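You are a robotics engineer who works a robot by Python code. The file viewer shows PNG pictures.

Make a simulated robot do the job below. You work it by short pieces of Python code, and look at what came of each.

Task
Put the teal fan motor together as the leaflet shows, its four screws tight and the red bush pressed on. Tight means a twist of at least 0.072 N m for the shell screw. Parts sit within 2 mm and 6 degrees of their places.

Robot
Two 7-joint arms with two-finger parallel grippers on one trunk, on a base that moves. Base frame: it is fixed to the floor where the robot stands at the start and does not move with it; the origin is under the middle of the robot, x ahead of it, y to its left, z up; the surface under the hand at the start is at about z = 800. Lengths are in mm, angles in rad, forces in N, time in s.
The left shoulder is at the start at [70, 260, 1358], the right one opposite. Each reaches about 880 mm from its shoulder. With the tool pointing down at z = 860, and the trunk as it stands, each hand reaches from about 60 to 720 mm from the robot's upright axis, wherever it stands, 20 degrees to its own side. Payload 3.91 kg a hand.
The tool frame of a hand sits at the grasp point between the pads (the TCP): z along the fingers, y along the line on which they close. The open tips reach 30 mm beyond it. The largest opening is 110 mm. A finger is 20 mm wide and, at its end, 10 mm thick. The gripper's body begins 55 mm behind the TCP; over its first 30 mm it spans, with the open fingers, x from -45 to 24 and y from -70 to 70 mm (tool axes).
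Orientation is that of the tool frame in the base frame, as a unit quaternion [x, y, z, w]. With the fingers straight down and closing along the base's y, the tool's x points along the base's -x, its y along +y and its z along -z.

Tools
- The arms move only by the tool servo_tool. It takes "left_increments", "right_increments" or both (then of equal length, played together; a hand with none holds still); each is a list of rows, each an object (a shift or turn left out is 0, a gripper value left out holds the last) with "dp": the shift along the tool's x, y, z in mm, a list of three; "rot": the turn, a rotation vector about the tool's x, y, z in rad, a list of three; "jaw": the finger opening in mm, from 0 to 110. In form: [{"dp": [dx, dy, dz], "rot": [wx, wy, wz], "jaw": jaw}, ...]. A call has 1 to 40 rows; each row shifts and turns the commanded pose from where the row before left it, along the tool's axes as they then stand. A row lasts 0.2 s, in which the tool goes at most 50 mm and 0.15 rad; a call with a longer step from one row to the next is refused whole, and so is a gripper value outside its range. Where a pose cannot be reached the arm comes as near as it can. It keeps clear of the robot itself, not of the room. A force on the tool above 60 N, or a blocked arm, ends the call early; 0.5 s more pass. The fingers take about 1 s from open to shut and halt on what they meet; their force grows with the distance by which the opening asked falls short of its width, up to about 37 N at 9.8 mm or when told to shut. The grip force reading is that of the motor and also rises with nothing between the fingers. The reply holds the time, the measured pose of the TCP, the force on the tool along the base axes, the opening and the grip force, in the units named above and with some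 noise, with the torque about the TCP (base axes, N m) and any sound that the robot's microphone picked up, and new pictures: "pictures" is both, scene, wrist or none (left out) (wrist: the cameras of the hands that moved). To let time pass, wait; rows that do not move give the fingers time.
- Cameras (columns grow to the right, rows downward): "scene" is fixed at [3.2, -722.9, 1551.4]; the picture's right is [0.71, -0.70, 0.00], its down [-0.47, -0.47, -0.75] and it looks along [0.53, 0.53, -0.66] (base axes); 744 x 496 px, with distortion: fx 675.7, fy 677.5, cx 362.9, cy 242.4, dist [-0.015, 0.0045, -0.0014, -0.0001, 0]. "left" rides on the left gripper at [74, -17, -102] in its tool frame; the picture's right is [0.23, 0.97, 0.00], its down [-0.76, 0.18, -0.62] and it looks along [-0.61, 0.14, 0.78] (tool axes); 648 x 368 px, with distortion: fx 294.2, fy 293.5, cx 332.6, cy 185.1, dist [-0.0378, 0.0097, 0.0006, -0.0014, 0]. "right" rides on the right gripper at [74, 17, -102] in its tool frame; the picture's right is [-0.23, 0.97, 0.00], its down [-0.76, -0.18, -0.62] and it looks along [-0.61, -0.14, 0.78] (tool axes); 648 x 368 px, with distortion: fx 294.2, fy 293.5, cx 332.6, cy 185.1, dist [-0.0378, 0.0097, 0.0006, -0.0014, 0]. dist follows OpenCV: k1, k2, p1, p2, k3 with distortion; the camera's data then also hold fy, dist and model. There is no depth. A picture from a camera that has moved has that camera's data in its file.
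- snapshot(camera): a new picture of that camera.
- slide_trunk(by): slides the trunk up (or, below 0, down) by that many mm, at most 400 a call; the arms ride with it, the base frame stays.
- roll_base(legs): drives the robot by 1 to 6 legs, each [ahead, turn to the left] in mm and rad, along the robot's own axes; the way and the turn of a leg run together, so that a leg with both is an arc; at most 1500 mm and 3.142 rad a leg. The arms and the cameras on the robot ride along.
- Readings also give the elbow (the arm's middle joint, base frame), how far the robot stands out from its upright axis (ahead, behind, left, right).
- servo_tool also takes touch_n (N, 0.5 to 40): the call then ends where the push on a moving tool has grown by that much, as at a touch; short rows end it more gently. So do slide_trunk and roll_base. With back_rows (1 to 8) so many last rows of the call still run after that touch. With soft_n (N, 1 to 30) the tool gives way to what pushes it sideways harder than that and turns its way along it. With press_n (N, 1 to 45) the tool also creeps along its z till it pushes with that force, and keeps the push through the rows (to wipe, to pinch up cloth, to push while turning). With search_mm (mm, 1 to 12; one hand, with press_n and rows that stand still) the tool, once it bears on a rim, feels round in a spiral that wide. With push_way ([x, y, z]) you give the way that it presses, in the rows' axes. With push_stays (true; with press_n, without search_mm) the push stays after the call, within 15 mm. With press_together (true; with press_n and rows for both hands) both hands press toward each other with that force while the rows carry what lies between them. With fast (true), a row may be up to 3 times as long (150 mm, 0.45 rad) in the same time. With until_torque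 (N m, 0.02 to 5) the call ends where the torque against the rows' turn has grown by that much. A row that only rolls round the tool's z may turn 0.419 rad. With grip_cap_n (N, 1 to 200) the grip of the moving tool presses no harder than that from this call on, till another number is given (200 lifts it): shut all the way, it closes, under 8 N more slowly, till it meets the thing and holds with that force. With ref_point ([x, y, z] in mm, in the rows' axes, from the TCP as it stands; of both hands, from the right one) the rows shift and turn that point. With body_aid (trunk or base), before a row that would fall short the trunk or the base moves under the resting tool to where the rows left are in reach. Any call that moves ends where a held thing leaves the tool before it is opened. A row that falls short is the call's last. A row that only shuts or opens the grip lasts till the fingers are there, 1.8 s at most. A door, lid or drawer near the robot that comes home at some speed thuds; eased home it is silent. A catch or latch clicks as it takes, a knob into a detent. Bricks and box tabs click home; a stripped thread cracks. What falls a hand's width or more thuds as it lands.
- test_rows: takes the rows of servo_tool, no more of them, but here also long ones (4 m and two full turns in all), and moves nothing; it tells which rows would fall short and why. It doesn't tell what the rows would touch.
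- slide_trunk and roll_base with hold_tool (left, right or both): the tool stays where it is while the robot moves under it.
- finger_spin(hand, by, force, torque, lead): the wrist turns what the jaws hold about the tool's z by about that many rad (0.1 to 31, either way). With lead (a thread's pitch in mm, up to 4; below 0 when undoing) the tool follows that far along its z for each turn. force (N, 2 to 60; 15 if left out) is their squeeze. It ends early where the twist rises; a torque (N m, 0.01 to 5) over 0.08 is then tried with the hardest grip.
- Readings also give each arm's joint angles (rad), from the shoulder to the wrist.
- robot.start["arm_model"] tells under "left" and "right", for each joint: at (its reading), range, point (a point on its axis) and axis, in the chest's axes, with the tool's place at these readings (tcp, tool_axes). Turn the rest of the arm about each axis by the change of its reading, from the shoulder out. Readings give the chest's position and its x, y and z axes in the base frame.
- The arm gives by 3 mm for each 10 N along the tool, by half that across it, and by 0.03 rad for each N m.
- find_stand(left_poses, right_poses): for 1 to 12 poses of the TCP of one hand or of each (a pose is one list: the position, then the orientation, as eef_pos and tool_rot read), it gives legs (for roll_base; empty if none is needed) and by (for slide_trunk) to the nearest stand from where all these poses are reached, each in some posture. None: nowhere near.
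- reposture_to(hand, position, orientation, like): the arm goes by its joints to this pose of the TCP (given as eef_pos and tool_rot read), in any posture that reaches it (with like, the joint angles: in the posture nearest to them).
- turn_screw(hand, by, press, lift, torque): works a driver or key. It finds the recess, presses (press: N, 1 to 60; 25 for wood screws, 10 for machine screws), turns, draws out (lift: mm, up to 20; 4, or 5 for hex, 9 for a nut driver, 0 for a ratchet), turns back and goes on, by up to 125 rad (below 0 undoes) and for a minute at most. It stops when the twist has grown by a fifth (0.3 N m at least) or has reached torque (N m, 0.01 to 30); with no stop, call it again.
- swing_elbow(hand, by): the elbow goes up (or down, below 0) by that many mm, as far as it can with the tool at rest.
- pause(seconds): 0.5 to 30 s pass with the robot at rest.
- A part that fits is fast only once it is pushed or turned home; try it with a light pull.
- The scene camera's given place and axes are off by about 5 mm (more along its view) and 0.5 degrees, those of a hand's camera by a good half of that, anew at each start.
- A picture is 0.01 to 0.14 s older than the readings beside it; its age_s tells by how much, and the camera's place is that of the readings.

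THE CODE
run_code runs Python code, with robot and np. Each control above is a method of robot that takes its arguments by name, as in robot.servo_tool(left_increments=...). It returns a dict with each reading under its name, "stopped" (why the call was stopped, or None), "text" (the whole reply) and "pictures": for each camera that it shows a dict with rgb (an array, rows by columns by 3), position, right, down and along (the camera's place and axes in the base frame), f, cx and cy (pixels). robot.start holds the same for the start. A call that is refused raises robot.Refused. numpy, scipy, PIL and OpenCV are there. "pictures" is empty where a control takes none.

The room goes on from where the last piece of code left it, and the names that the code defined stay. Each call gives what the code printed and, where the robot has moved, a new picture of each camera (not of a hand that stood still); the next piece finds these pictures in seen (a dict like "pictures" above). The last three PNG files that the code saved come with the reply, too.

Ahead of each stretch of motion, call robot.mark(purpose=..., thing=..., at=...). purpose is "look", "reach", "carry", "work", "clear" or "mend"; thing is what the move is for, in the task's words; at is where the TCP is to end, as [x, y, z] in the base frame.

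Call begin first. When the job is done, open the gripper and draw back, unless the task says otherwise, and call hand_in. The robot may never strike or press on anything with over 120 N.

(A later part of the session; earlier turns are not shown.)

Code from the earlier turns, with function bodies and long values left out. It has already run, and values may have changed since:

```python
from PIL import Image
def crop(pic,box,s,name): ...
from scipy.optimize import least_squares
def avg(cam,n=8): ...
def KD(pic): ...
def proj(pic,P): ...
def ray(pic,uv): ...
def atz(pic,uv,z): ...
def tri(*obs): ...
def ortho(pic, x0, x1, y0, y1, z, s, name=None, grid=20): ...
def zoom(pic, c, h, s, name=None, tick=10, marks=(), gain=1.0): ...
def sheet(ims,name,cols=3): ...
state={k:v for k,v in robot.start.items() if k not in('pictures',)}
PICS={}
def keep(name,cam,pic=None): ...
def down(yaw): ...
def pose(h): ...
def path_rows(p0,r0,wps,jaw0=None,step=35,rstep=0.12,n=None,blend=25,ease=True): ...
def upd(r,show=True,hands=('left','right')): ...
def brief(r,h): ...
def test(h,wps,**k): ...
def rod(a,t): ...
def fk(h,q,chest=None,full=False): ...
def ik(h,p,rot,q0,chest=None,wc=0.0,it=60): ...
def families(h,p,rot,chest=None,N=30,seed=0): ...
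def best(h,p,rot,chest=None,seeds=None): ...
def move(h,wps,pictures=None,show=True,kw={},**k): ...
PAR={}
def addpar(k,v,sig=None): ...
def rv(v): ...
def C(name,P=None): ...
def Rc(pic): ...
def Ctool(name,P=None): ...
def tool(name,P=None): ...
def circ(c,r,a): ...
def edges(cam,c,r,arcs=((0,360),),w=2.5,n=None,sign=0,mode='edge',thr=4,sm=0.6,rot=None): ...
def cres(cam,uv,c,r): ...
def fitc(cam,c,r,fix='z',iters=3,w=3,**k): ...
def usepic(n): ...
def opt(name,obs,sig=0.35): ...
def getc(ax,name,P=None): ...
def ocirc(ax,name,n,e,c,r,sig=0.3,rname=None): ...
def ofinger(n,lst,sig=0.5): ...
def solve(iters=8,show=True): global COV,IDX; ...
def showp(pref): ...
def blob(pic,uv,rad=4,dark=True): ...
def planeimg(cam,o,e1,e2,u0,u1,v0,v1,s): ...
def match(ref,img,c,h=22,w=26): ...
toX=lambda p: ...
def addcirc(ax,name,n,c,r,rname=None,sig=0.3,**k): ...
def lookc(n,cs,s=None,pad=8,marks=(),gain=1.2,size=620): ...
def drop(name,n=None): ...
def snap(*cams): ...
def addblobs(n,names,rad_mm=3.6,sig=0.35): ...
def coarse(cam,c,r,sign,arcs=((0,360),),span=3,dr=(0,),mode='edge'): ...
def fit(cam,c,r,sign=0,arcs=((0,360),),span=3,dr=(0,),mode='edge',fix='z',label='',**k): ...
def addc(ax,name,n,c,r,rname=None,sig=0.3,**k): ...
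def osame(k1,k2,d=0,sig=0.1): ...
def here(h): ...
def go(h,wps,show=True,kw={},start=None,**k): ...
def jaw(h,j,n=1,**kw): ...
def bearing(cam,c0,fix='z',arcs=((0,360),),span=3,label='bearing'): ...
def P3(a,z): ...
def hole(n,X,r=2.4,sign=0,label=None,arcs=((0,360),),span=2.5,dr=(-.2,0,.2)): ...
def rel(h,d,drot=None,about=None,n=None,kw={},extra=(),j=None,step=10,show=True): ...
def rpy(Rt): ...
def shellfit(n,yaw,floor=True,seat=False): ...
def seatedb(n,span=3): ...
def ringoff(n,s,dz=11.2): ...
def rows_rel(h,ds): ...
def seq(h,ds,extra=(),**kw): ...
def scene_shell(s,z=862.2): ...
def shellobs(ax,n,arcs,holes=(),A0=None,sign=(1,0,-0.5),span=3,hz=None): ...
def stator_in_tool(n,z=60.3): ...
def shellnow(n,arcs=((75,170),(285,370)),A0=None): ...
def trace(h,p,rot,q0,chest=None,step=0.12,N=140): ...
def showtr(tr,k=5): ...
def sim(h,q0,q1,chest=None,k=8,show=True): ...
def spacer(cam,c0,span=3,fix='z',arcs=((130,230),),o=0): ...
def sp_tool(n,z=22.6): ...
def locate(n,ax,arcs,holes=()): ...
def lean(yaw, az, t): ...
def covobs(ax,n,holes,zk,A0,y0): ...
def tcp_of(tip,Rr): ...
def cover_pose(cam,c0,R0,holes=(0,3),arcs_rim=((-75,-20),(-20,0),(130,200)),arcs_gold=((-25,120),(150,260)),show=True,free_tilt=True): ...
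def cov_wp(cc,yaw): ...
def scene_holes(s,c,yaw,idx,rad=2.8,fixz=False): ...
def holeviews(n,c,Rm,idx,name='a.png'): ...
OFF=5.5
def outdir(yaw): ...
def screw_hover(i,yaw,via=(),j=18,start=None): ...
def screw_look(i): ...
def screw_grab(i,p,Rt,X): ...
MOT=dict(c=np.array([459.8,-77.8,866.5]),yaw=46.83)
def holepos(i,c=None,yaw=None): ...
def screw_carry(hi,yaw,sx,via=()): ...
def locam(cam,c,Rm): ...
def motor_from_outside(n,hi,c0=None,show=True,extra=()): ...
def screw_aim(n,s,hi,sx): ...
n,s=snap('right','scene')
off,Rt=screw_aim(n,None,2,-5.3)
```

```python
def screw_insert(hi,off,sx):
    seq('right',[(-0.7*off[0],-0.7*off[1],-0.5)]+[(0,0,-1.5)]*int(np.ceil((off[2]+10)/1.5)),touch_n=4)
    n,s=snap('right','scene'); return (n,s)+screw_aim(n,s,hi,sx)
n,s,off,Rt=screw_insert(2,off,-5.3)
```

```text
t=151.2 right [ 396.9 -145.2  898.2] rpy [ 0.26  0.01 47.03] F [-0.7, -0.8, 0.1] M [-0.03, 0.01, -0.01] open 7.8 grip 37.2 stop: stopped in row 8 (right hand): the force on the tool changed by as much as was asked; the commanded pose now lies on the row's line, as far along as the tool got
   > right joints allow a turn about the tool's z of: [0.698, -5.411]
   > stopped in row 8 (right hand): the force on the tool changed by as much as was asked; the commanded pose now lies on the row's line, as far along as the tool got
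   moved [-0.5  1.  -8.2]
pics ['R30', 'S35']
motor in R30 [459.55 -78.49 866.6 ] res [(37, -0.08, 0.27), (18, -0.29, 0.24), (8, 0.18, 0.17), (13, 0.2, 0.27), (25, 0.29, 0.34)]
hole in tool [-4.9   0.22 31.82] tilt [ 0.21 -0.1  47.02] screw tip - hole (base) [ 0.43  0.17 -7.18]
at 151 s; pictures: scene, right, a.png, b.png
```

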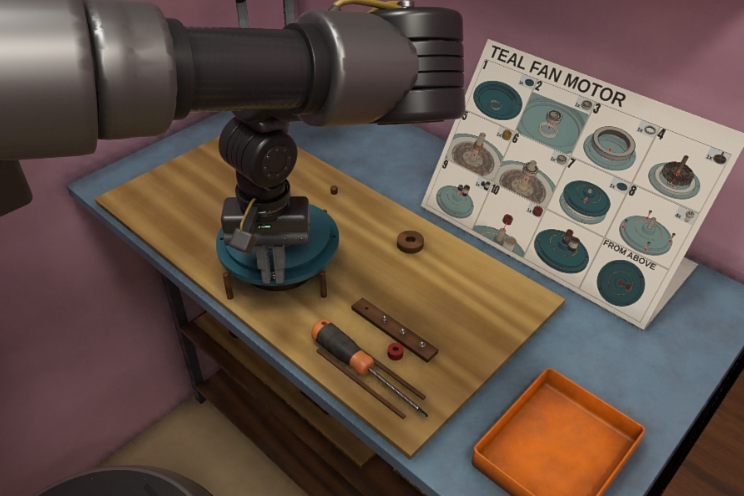

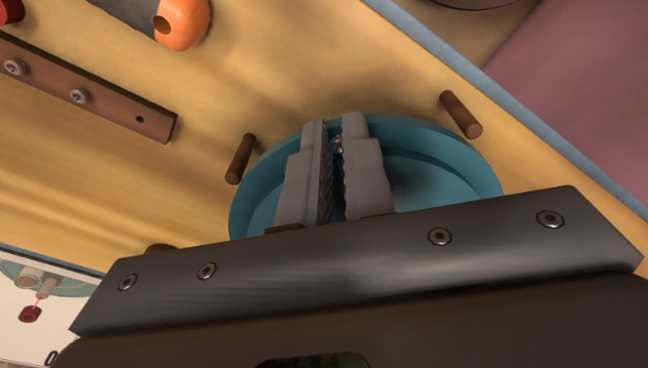

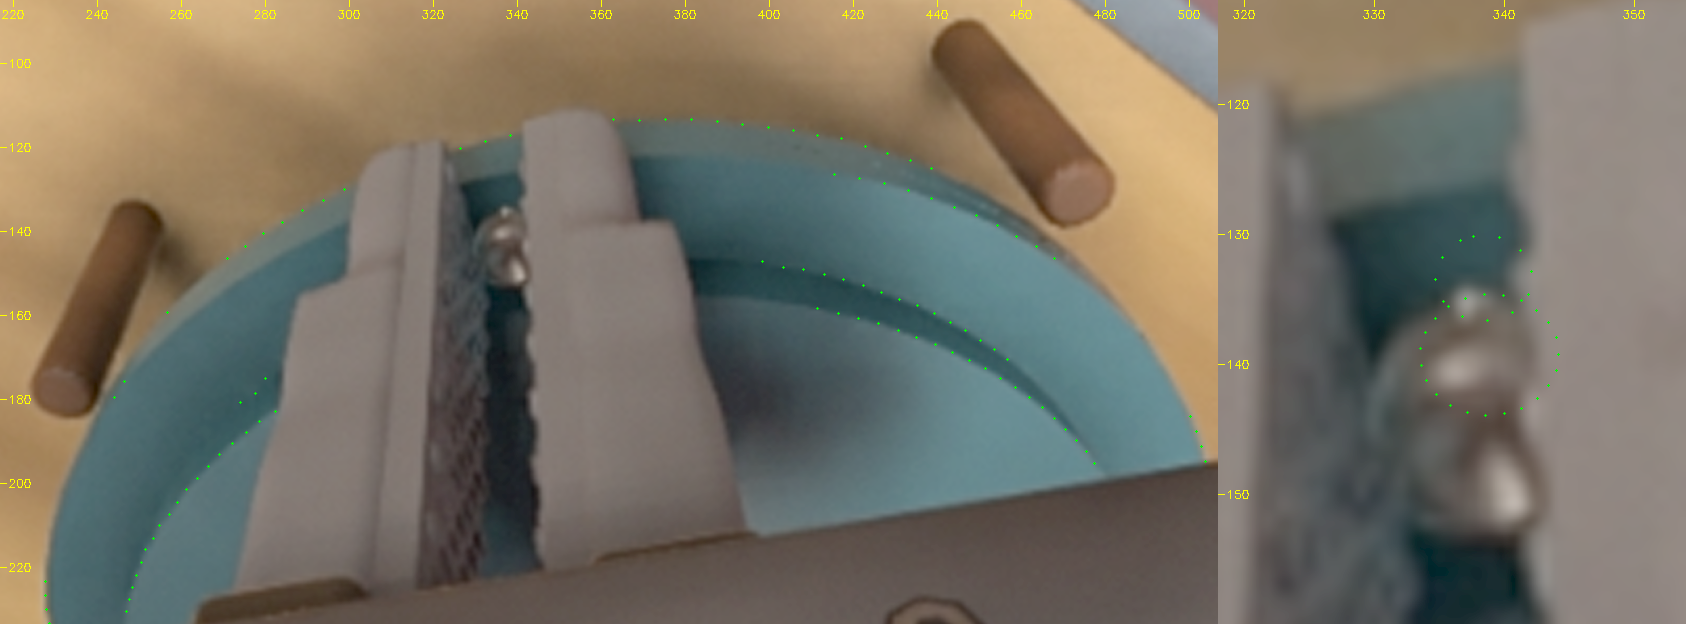

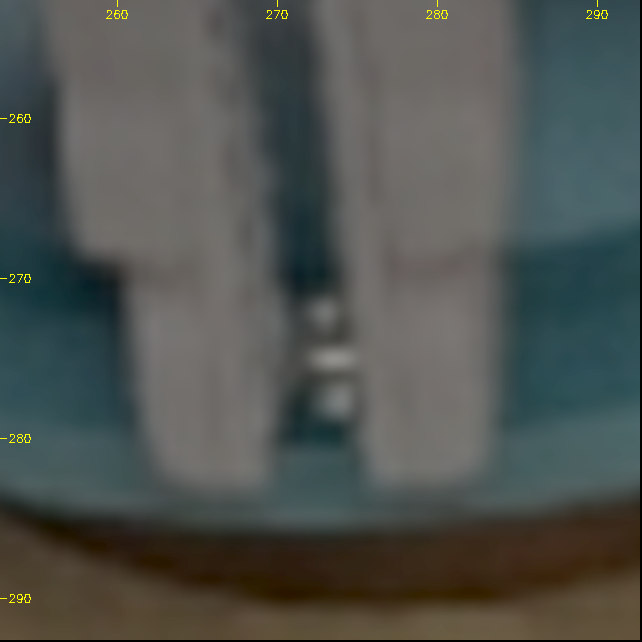

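```python
def screw_release(hi):
    robot.mark(purpose='clear',thing='shell screw',at=(pose('right')[0]+[0,0,20]).tolist())
    r=robot.servo_tool(right_increments=[{'jaw':16},{'jaw':16}]); brief(r,'right')
    n=snap('right'); c,ms=motor_from_outside(n,hi); Hp=holepos(hi,c); a=np.linspace(0,6.28,24)
    sheet([zoom(PICS[n],(338,142),(30,24),13,gain=1.8,marks=[proj(C(n),circ(Hp+[0,0,6.5],4.1,a))])],'b.png',1)
screw_release(2)
p,q=pose('right')
screw_hover(1,136.8,via=[(p+[0,0,22],q,18),((440,-215,915),down(85),18)])
n,p,Rt,X=screw_look(1)
```

```text
t=152.2 right [ 399.4 -146.2  899. ] rpy [ 0.26  0.01 47.03] F [-0.2, 0.8, 0.9] M [0.0, 0.0, -0.04] open 15.8 grip 0.0 stop: None
   > right joints allow a turn about the tool's z of: [0.698, -5.411]
pics ['R31']
motor in R31 [459.03 -79.2  866.29] res [(33, -0.09, 0.37), (17, -0.19, 0.18), (8, 0.16, 0.16), (14, 0.2, 0.2), (26, 0.33, 0.48)]
17 every row is in reach
t=156.1 right [ 485.8 -285.7  865.5] rpy [ -0.15   0.06 136.67] F [-0.8, -0.4, 0.1] M [0.01, -0.04, -0.01] open 17.7 grip 0.1 stop: None
   > right joints allow a turn about the tool's z of: [2.967, -3.316]
   cam-tool [ 488.   -285.74  864.94] rpy [ -0.19   0.13 136.58] err [-0.86  0.47  0.94]
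pics ['R32']
head 1 [ 486.83 -281.84  824.5 ] r 4.59 rms 0.18 n 22
head 2 [ 488.09 -316.89  824.87] r 4.56 rms 0.34 n 29
tool [ 486.33 -286.06  865.06] [ -0.16   0.11 136.62] screw [ 485.04 -282.26  824.75] in tool [-3.62 -1.77 40.31]
at 156 s; pictures: scene, right, b.png, a.png
```

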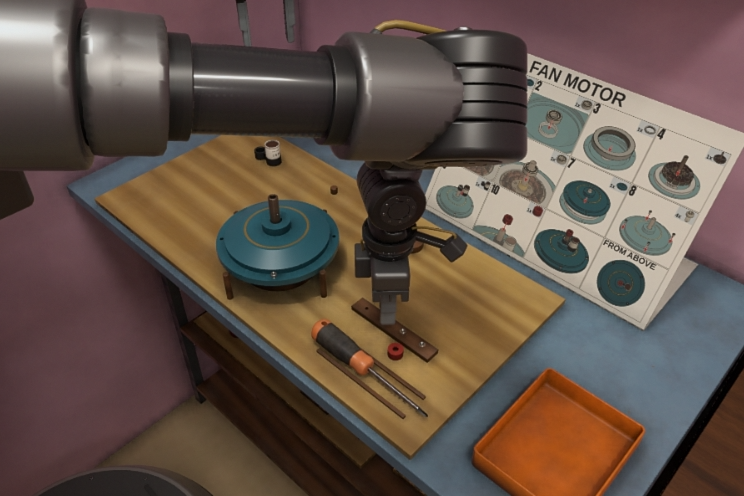

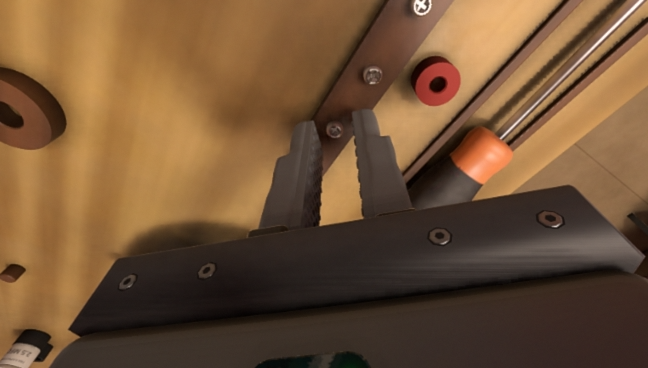

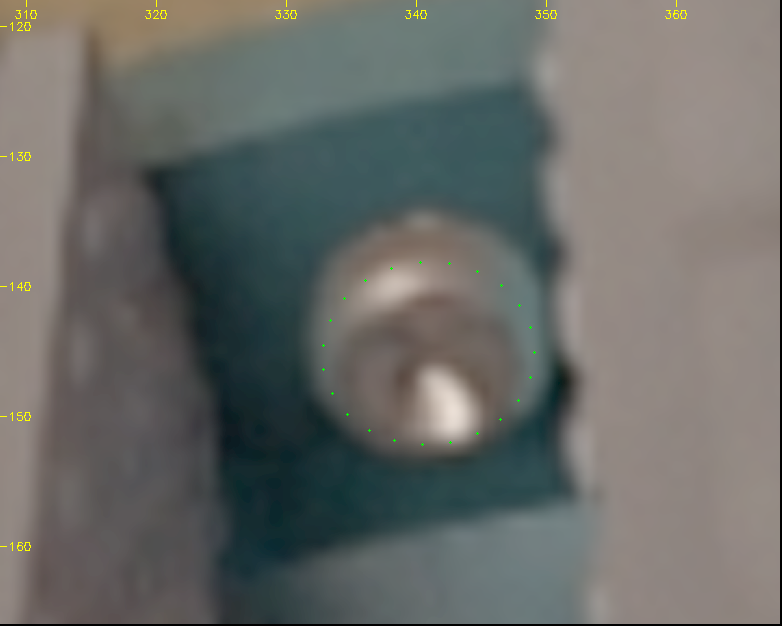

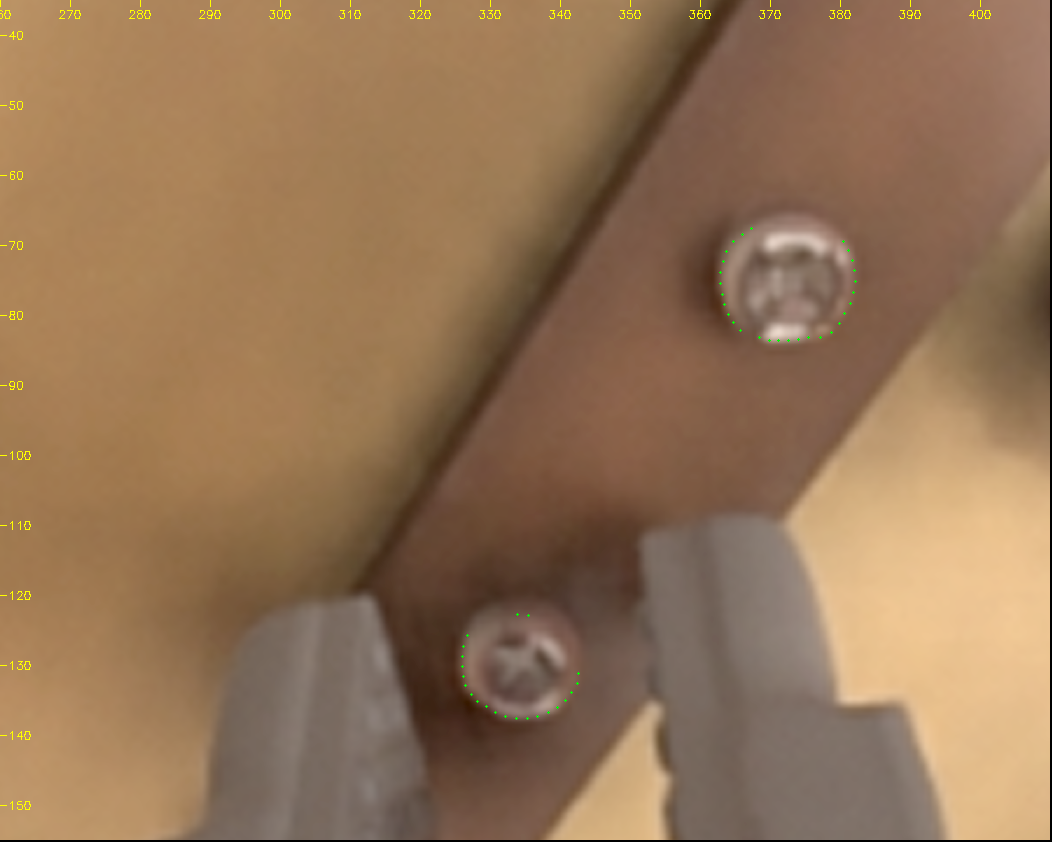

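```python
n1,t=screw_grab(1,p,Rt,X)
if abs(t[0]+OFF)<1.2 and abs(t[1])<1.5 and 23<t[2]<26:
    jaw('right',0); n2=snap('right'); sx=t[0]-0.25
    sheet([zoom(PICS[n1],(335,140),35,10,gain=1.5),zoom(PICS[n2],(335,140),35,10,gain=1.5)],'c.png',2)
    if 7<state['right_opening']<9:
        screw_carry(1,136.8,sx)
        n,s=snap('right','scene'); off,Rt=screw_aim(n,None,1,sx)
```

```text
t=157.2 right [ 488.7 -285.4  850.7] rpy [ -0.08   0.21 136.67] F [0.4, -1.6, 2.2] M [-0.04, 0.01, 0.04] open 15.9 grip 0.2 stop: None
   > right joints allow a turn about the tool's z of: [3.142, -3.316]
pics ['R33']
screw in tool [-5.71 -0.24 25.08]
t=158.0 right [ 487.1 -285.7  850.7] rpy [ -0.08   0.21 136.67] F [-1.0, 0.2, 2.4] M [-0.03, 0.02, 0.01] open 7.5 grip 36.9 stop: None
   > right joints allow a turn about the tool's z of: [3.142, -3.316]
pics ['R34']
9 every row is in reach
t=160.5 right [ 529.1 -141.6  908.5] rpy [ -0.04   0.11 136.67] F [-0.5, 1.1, 0.0] M [0.01, 0.01, -0.03] open 7.5 grip 36.8 stop: None
   > right joints allow a turn about the tool's z of: [2.793, -3.665]
   cam-tool [ 529.26 -139.66  909.1 ] rpy [ -0.04   0.12 136.64] err [ 2.42  1.03 -1.4 ]
pics ['R35', 'S36']
motor in R35 [459.52 -77.91 866.99] res [(35, -0.09, 0.17), (18, -0.19, 0.19), (11, 0.09, 0.11), (22, 0.11, 0.13), (12, 0.86, 0.51)]
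hole in tool [-7.23  2.74 42.09] tilt [ -0.04   0.12 136.64] screw tip - hole (base) [2.8  1.12 3.1 ]
at 161 s; pictures: scene, right, c.png, a.png
```

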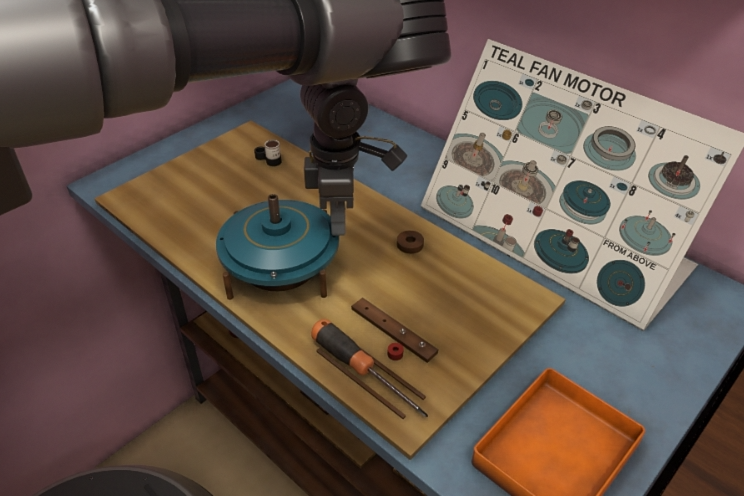

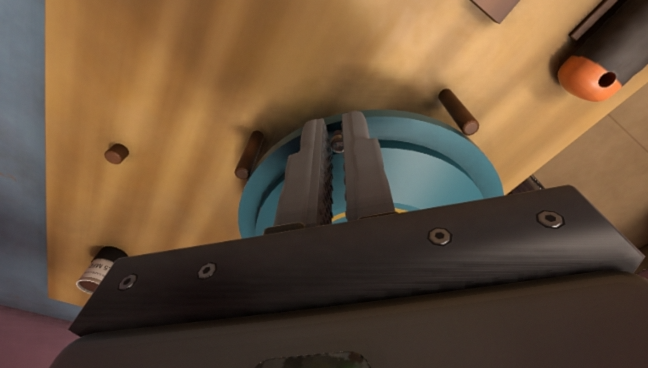

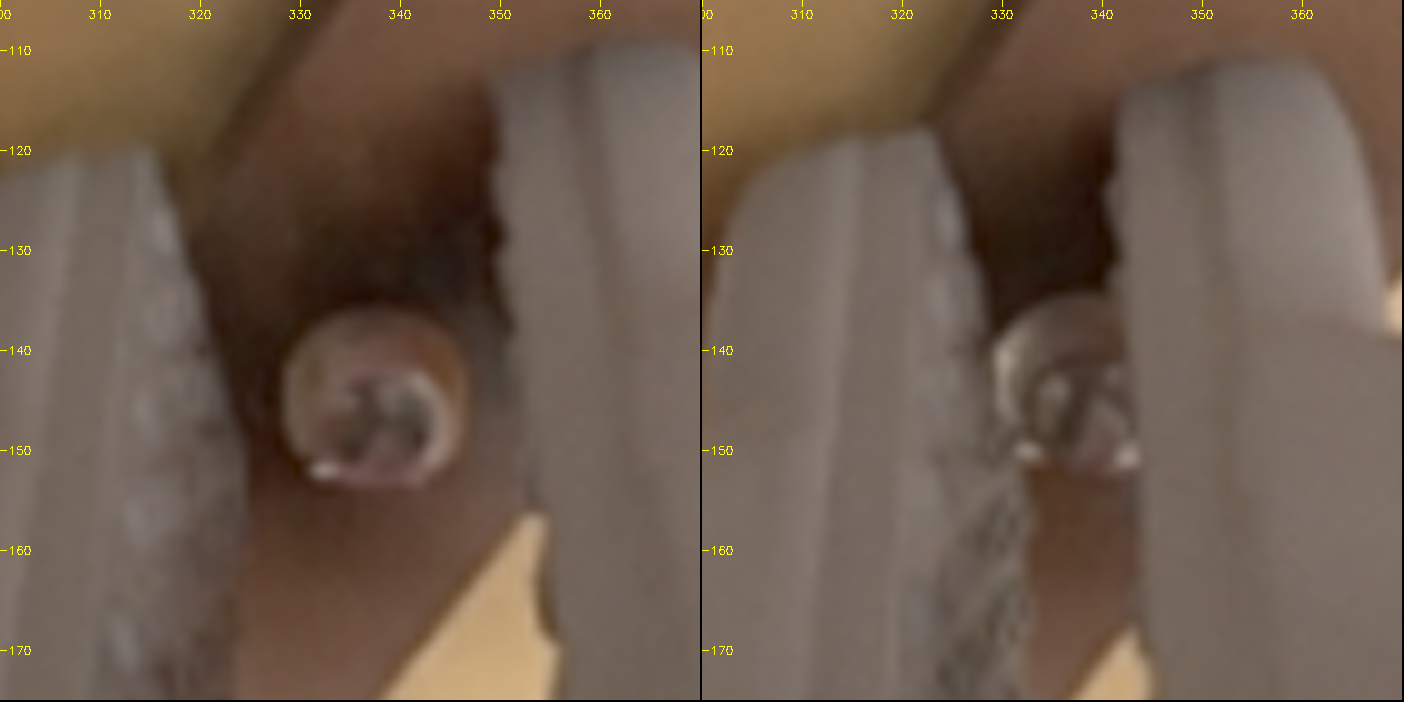

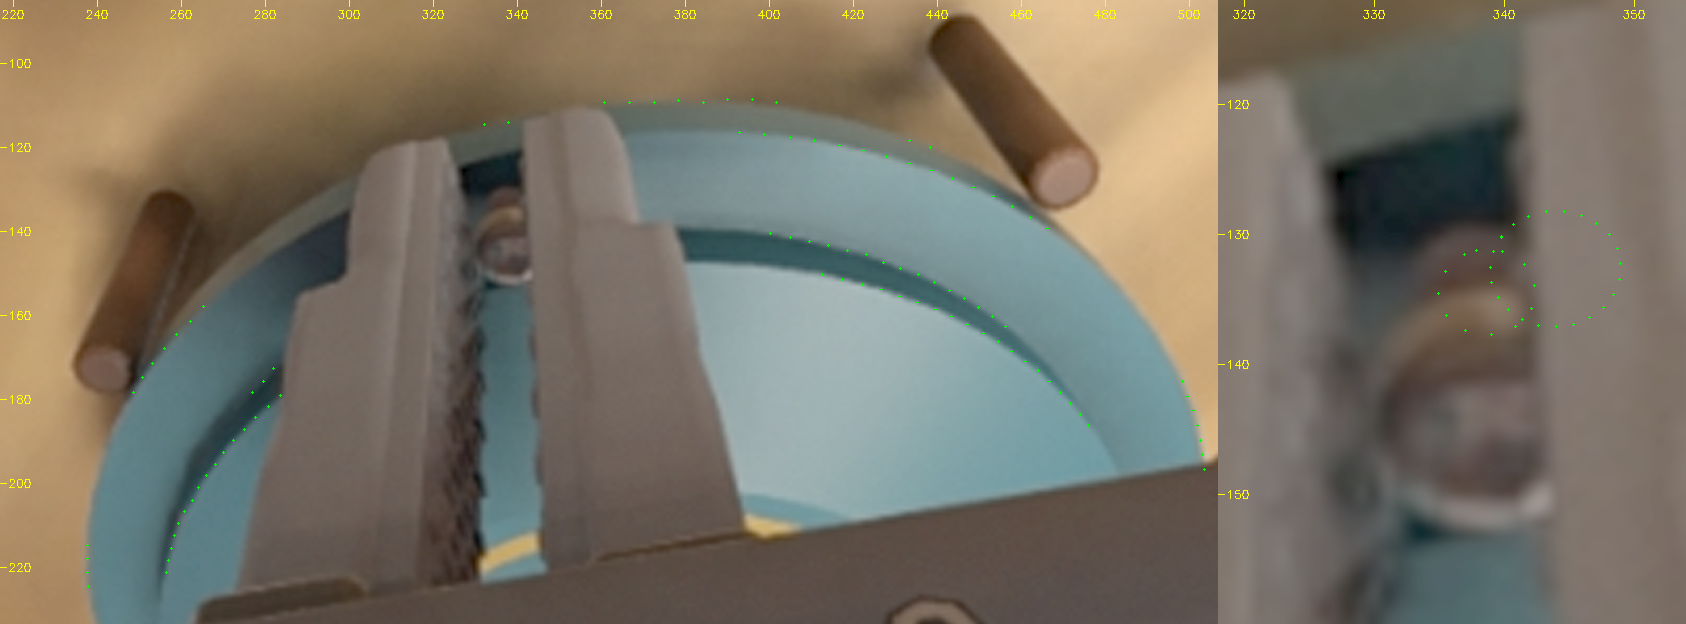

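```python
sx=-4.8
off,Rt=screw_aim(n,None,1,sx)
rel('right',(-off[0],-off[1],-(off[2]-2.2)),n=2)
n,s=snap('right','scene')
off,Rt=screw_aim(n,None,1,sx)
```

```text
motor in R35 [459.52 -77.91 866.99] res [(35, -0.09, 0.17), (18, -0.19, 0.19), (11, 0.09, 0.11), (22, 0.11, 0.13), (12, 0.86, 0.51)]
hole in tool [-7.23  2.74 42.09] tilt [ -0.04   0.12 136.64] screw tip - hole (base) [3.64 0.32 3.1 ]
t=161.3 right [ 524.3 -140.6  908.3] rpy [ -0.04   0.11 136.57] F [0.3, 0.6, -0.4] M [-0.02, 0.0, 0.0] open 7.5 grip 37.1 stop: None
   > right joints allow a turn about the tool's z of: [2.793, -3.665]
   moved [-4.8  1.  -0.2]
pics ['R36', 'S37']
motor in R36 [460.28 -77.52 866.77] res [(37, -0.1, 0.19), (18, -0.17, 0.11), (11, 0.1, 0.1), (20, 0.09, 0.15), (15, 0.88, 0.51)]
hole in tool [-5.33 -0.74 40.55] tilt [ -0.03   0.17 136.54] screw tip - hole (base) [-0.13 -0.9   1.55]
at 161 s; pictures: scene, right, a.png
```

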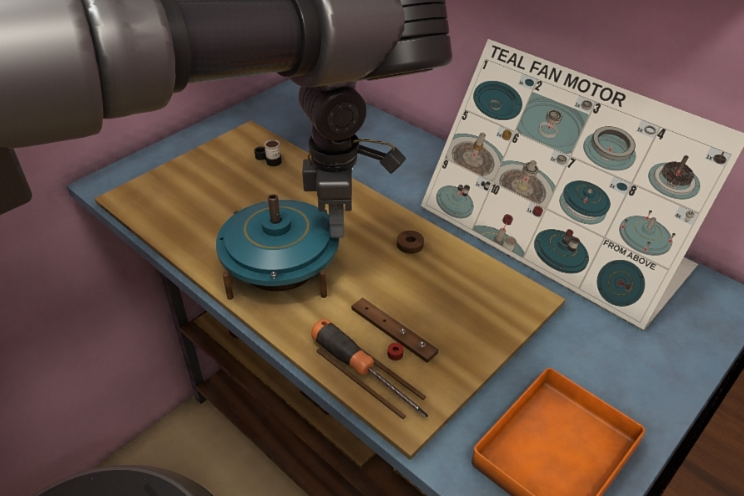

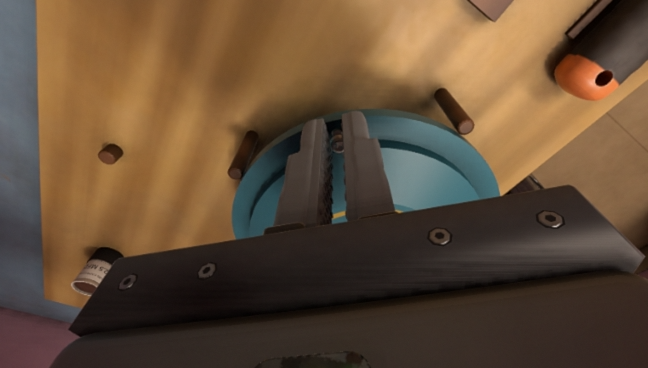

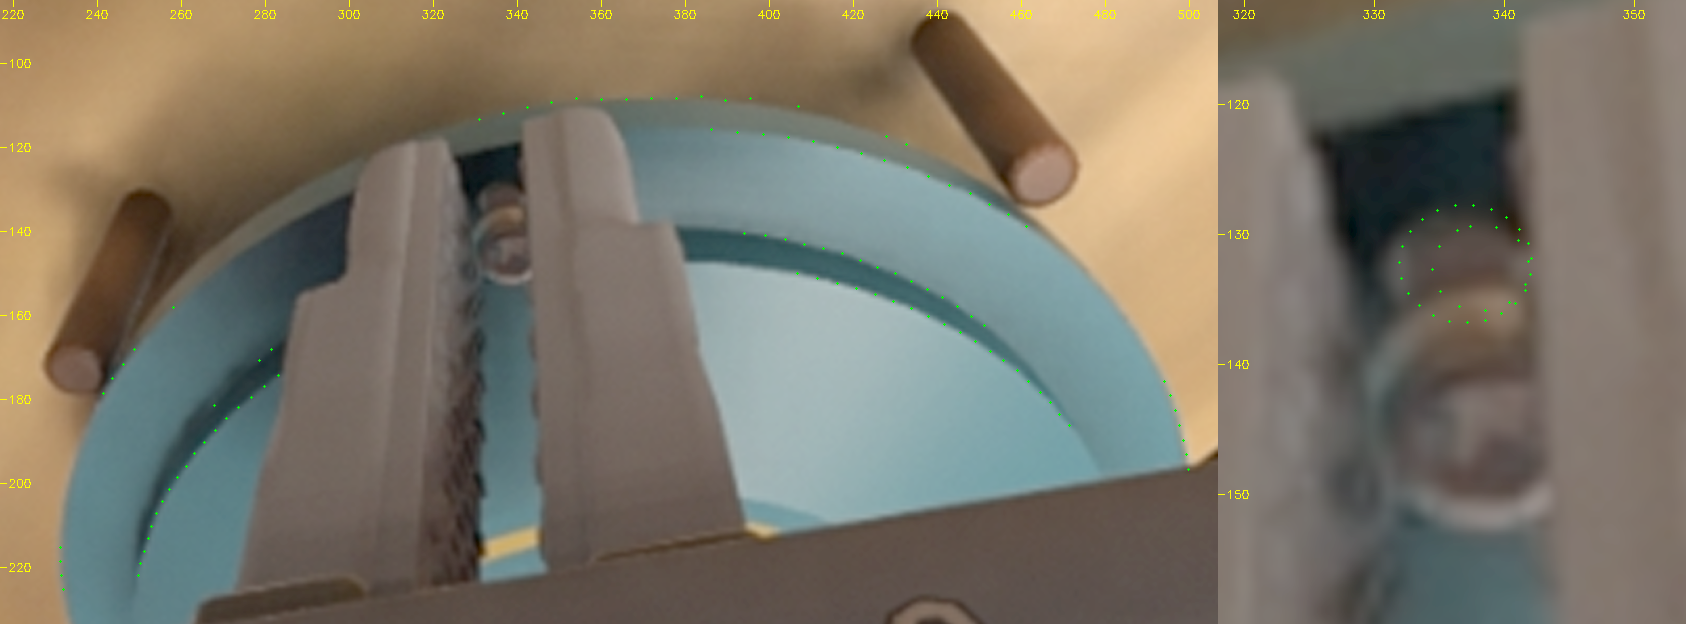

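```python
n,s,off,Rt=screw_insert(1,np.array([-0.34,-1.12,off[2]])*[1.2,1.2,1],sx)
```

```text
t=163.6 right [ 525.7 -138.9  899.7] rpy [ -0.04   0.11 136.57] F [-0.8, 0.4, 0.1] M [-0.04, 0.01, 0.02] open 7.5 grip 37.0 stop: stopped in row 9 (right hand): the force on the tool changed by as much as was asked; the commanded pose now lies on the row's line, as far along as the tool got
   > right joints allow a turn about the tool's z of: [2.793, -3.665]
   > stopped in row 9 (right hand): the force on the tool changed by as much as was asked; the commanded pose now lies on the row's line, as far along as the tool got
   moved [ 1.4  1.7 -8.6]
pics ['R37', 'S38']
motor in R37 [460.84 -78.02 867.29] res [(37, -0.01, 0.22), (19, -0.21, 0.11), (8, 0.21, 0.14), (20, 0.09, 0.18), (14, 0.9, 0.45)]
hole in tool [-4.29  0.44 32.3 ] tilt [  0.03   0.11 136.59] screw tip - hole (base) [-0.06  0.66 -6.71]
at 164 s; pictures: scene, right, a.png, b.png
```

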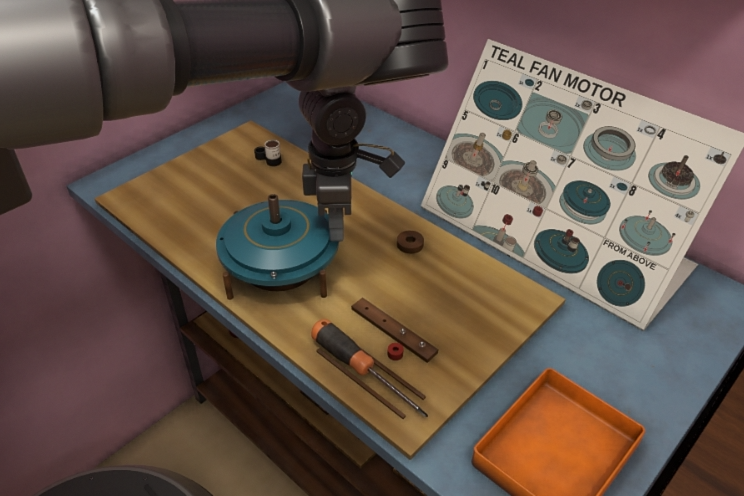

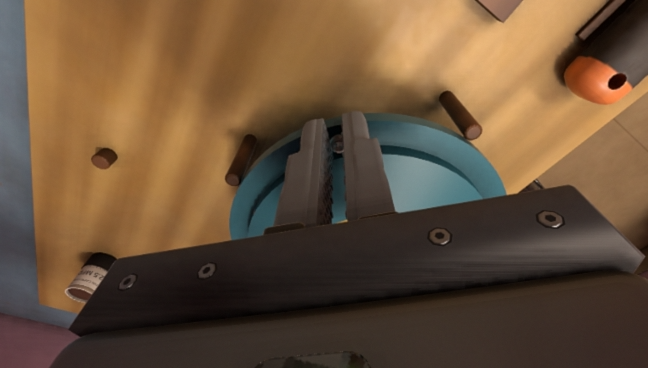

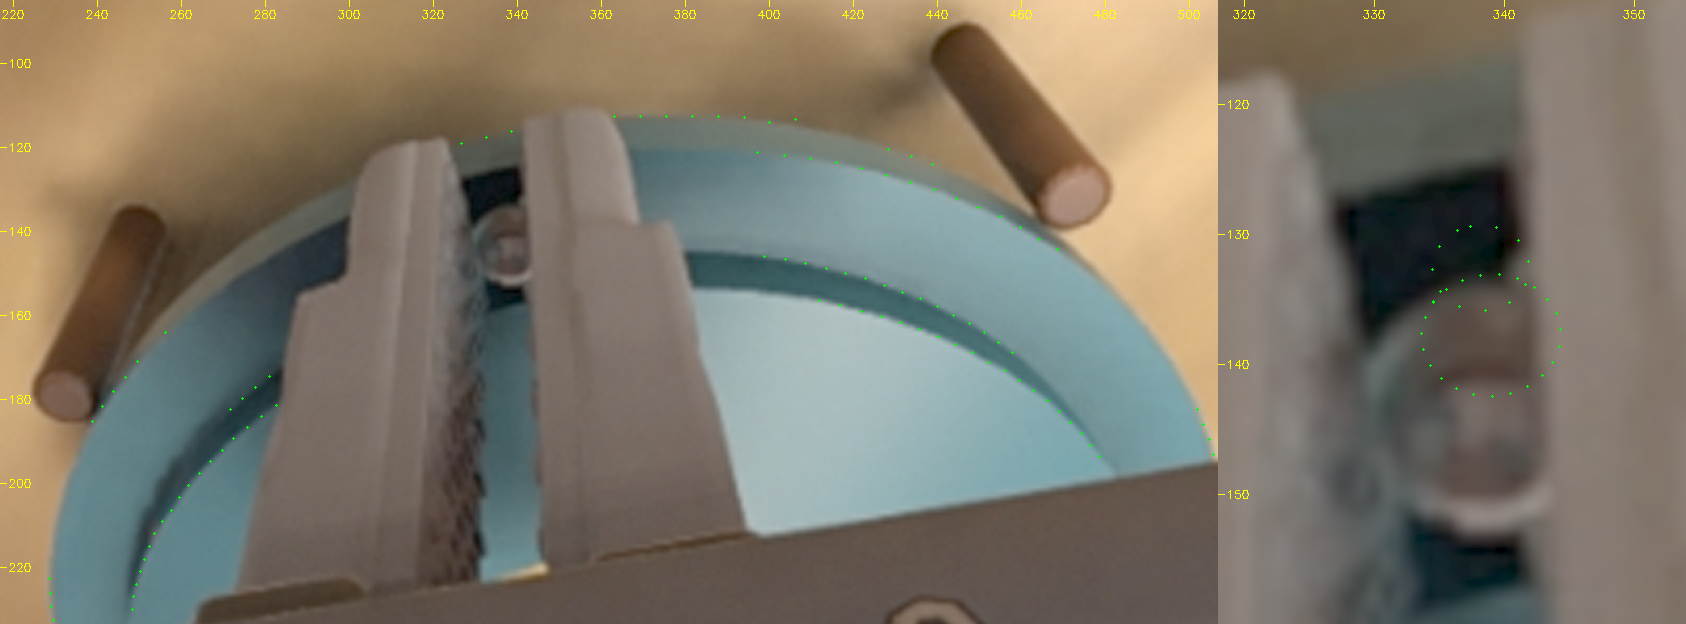

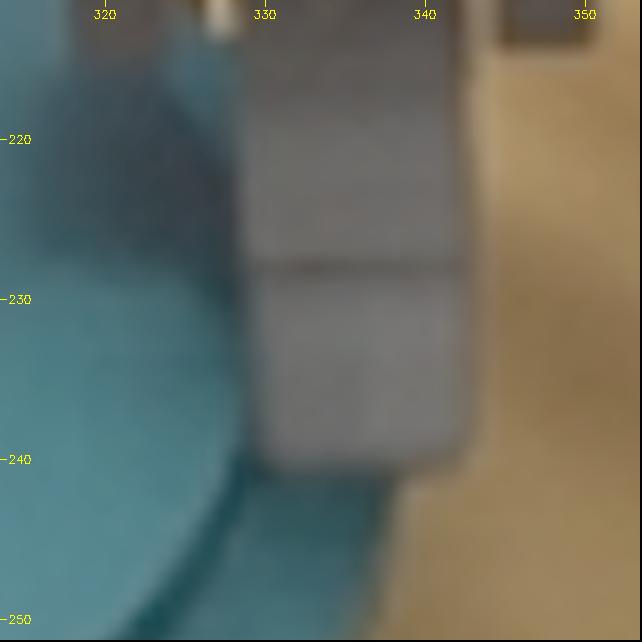

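```python
print(pose('right'))
```

```text
(array([ 525.7, -138.9,  899.7]), Rotation.from_matrix(array([[ 0.73, -0.69,  0.  ],
                            [-0.69, -0.73, -0.  ],
                            [ 0.  , -0.  , -1.  ]])))
at 164 s; pictures: none, as the robot has not moved
```

```python
screw_release(1)
```

```text
t=164.3 right [ 524.7 -140.4  899.3] rpy [ -0.04   0.11 136.57] F [-0.2, 1.1, 0.3] M [-0.02, 0.01, -0.03] open 15.7 grip 0.2 stop: None
   > right joints allow a turn about the tool's z of: [2.793, -3.665]
pics ['R38']
motor in R38 [461.73 -77.52 867.8 ] res [(34, -0.04, 0.18), (19, -0.19, 0.12), (8, 0.11, 0.08), (18, 0.11, 0.19), (13, 0.91, 0.48)]
at 164 s; pictures: scene, right, b.png
```

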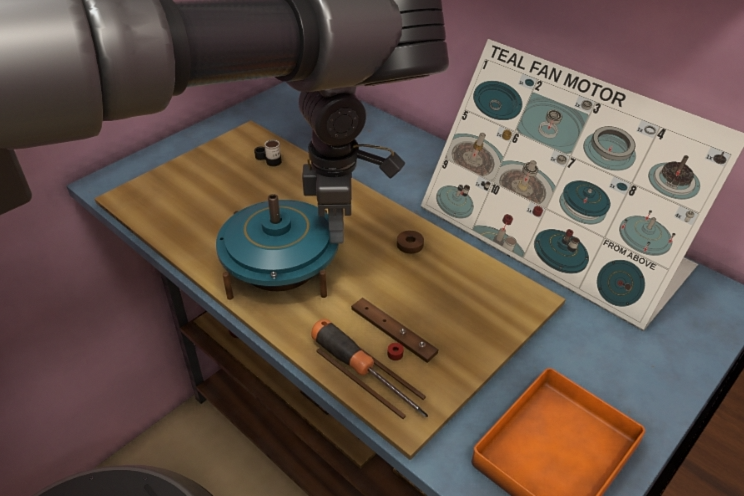

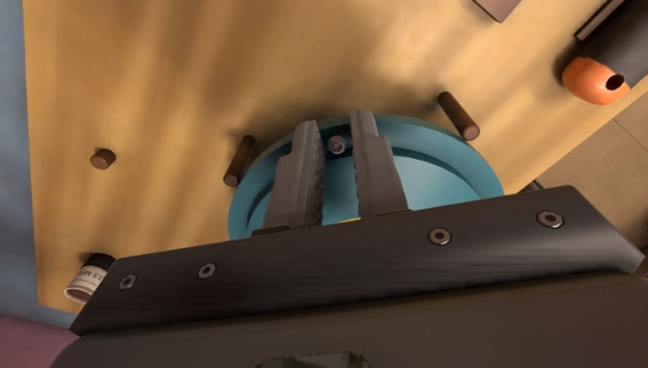

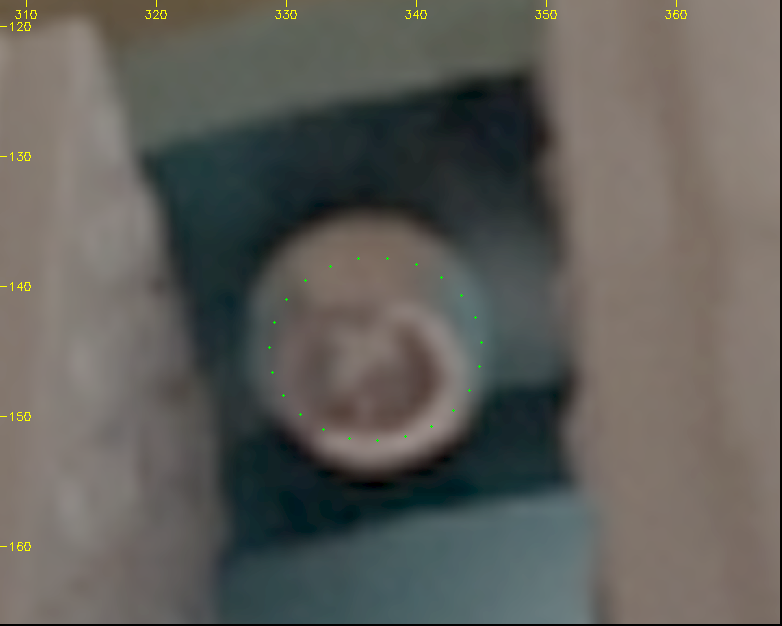

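```python
p,q=pose('right')
yaw=226.8
print(PAR['x:sc2'],OFF,outdir(yaw))
screw_hover(2,yaw,via=[(p+[0,0,22],q,18),(np.array([508,-230,915.]),down(180),18)])
n,p,Rt,X=screw_look(2)
```

```text
[ 486.41 -317.05  824.79] 5.5 [0.68 0.73 0.  ]
17 every row is in reach
t=168.1 right [ 491.1 -314.2  864.2] rpy [  -0.29   -0.38 -133.33] F [-0.7, 0.8, -0.3] M [-0.04, -0.01, 0.0] open 17.8 grip 0.0 stop: None
   > right joints allow a turn about the tool's z of: [4.712, -1.745]
   cam-tool [ 491.89 -311.96  864.55] rpy [  -0.29   -0.33 -133.23] err [1.72 1.08 0.55]
pics ['R39']
head 2 [ 486.66 -315.95  824.49] r 3.86 rms 0.09 n 27
tool [ 491.64 -312.92  864.58] [  -0.28   -0.35 -133.24] screw [ 486.38 -316.95  824.83] in tool [-6.29 -0.88 39.79]
at 168 s; pictures: scene, right, a.png
```

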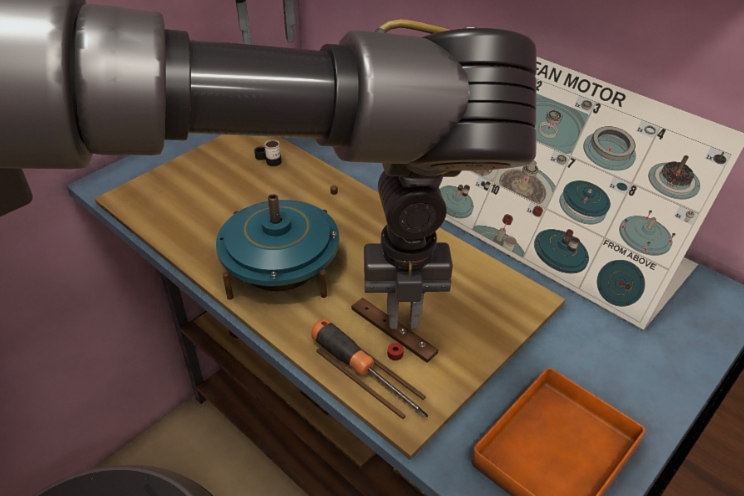

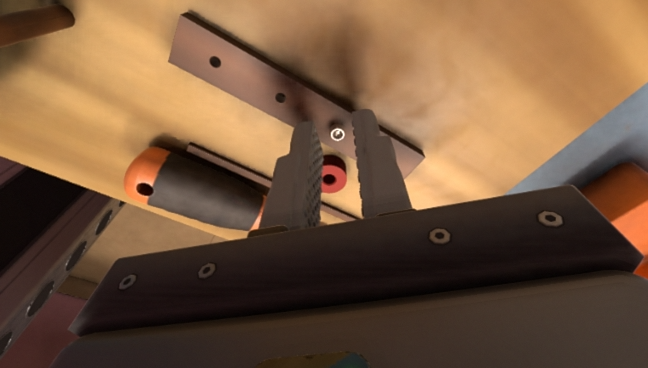

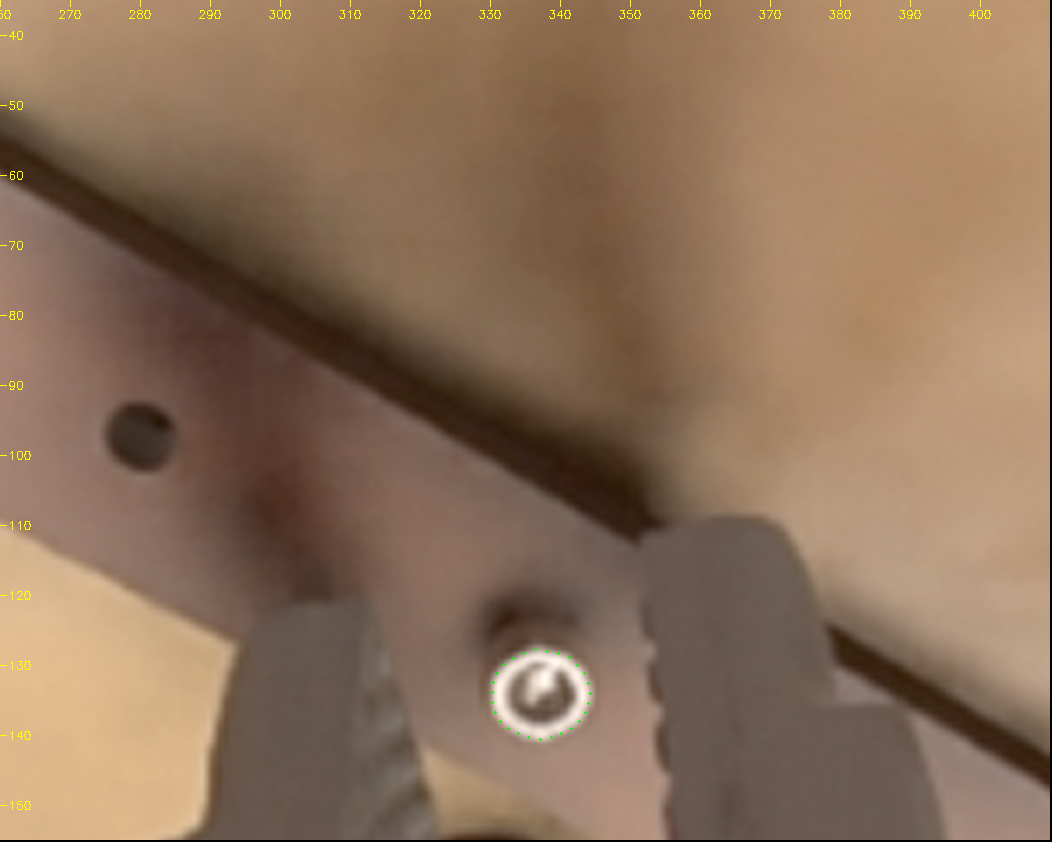

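```python
n1,t=screw_grab(2,p,Rt,X)
sheet([zoom(PICS[n1],(338,142),(30,24),13,gain=1.4,marks=[proj(C(n1),circ(PAR['x:sc2'],4.1,np.linspace(0,6.28,24)))])],'b.png',1)
```

```text
t=169.7 right [ 490.4 -312.7  850.2] rpy [  -0.15   -0.06 -133.33] F [-0.1, -0.6, 0.8] M [0.01, -0.02, 0.03] open 16.0 grip 0.1 stop: stopped in row 4 (right hand): the force on the tool changed by as much as was asked; the commanded pose now lies on the row's line, as far along as the tool got
   > right joints allow a turn about the tool's z of: [4.712, -1.571]
   > stopped in row 4 (right hand): the force on the tool changed by as much as was asked; the commanded pose now lies on the row's line, as far along as the tool got
pics ['R40']
screw in tool [-6.44 -0.66 24.91]
at 170 s; pictures: scene, right, b.png
```

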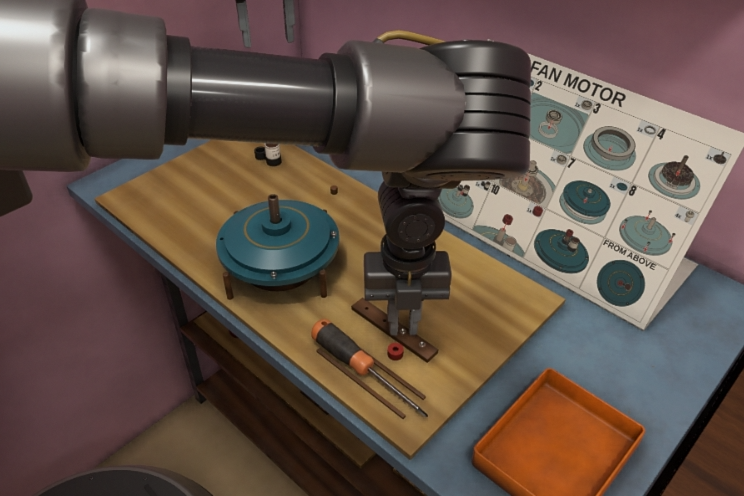

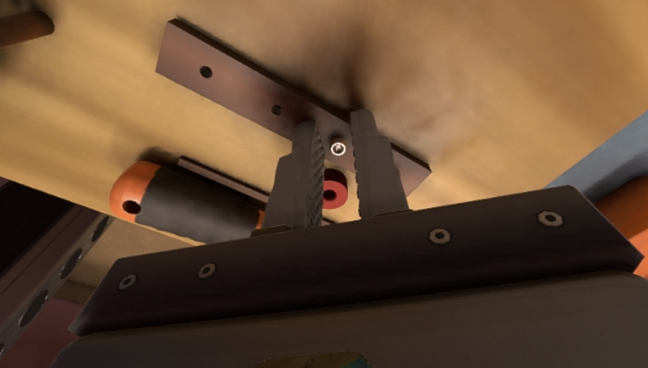

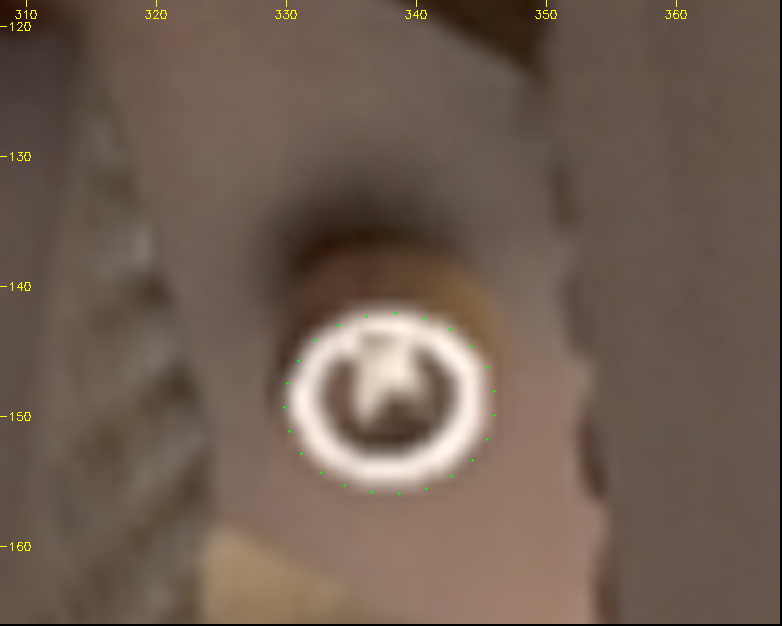

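```python
r=robot.servo_tool(right_increments=[{'dp':[-0.6,-0.5,0]},{'jaw':0}]); brief(r,'right')
n=snap('right')
c,r_,e=fit(C(n),PAR['x:sc2']-[0,0,0.3],4.05,sign=-1,span=2,dr=(-.2,0,.2),label='head',thr=2)
p,Rt=tool(n); print(Rt.T@(c-p))
sheet([zoom(PICS[n],(338,142),(30,24),13,gain=1.4,marks=[e])],'b.png',1)
```

```text
t=170.6 right [ 489.  -313.3  849.5] rpy [  -0.26   -0.01 -133.33] F [-0.5, 0.8, 0.7] M [0.03, -0.01, -0.01] open 8.0 grip 36.4 stop: None
   > right joints allow a turn about the tool's z of: [4.712, -1.571]
pics ['R41']
head [ 485.04 -316.06  824.54] r 3.77 rms 0.14 n 22
[-5.78 -0.18 25.38]
at 171 s; pictures: scene, right, b.png
```

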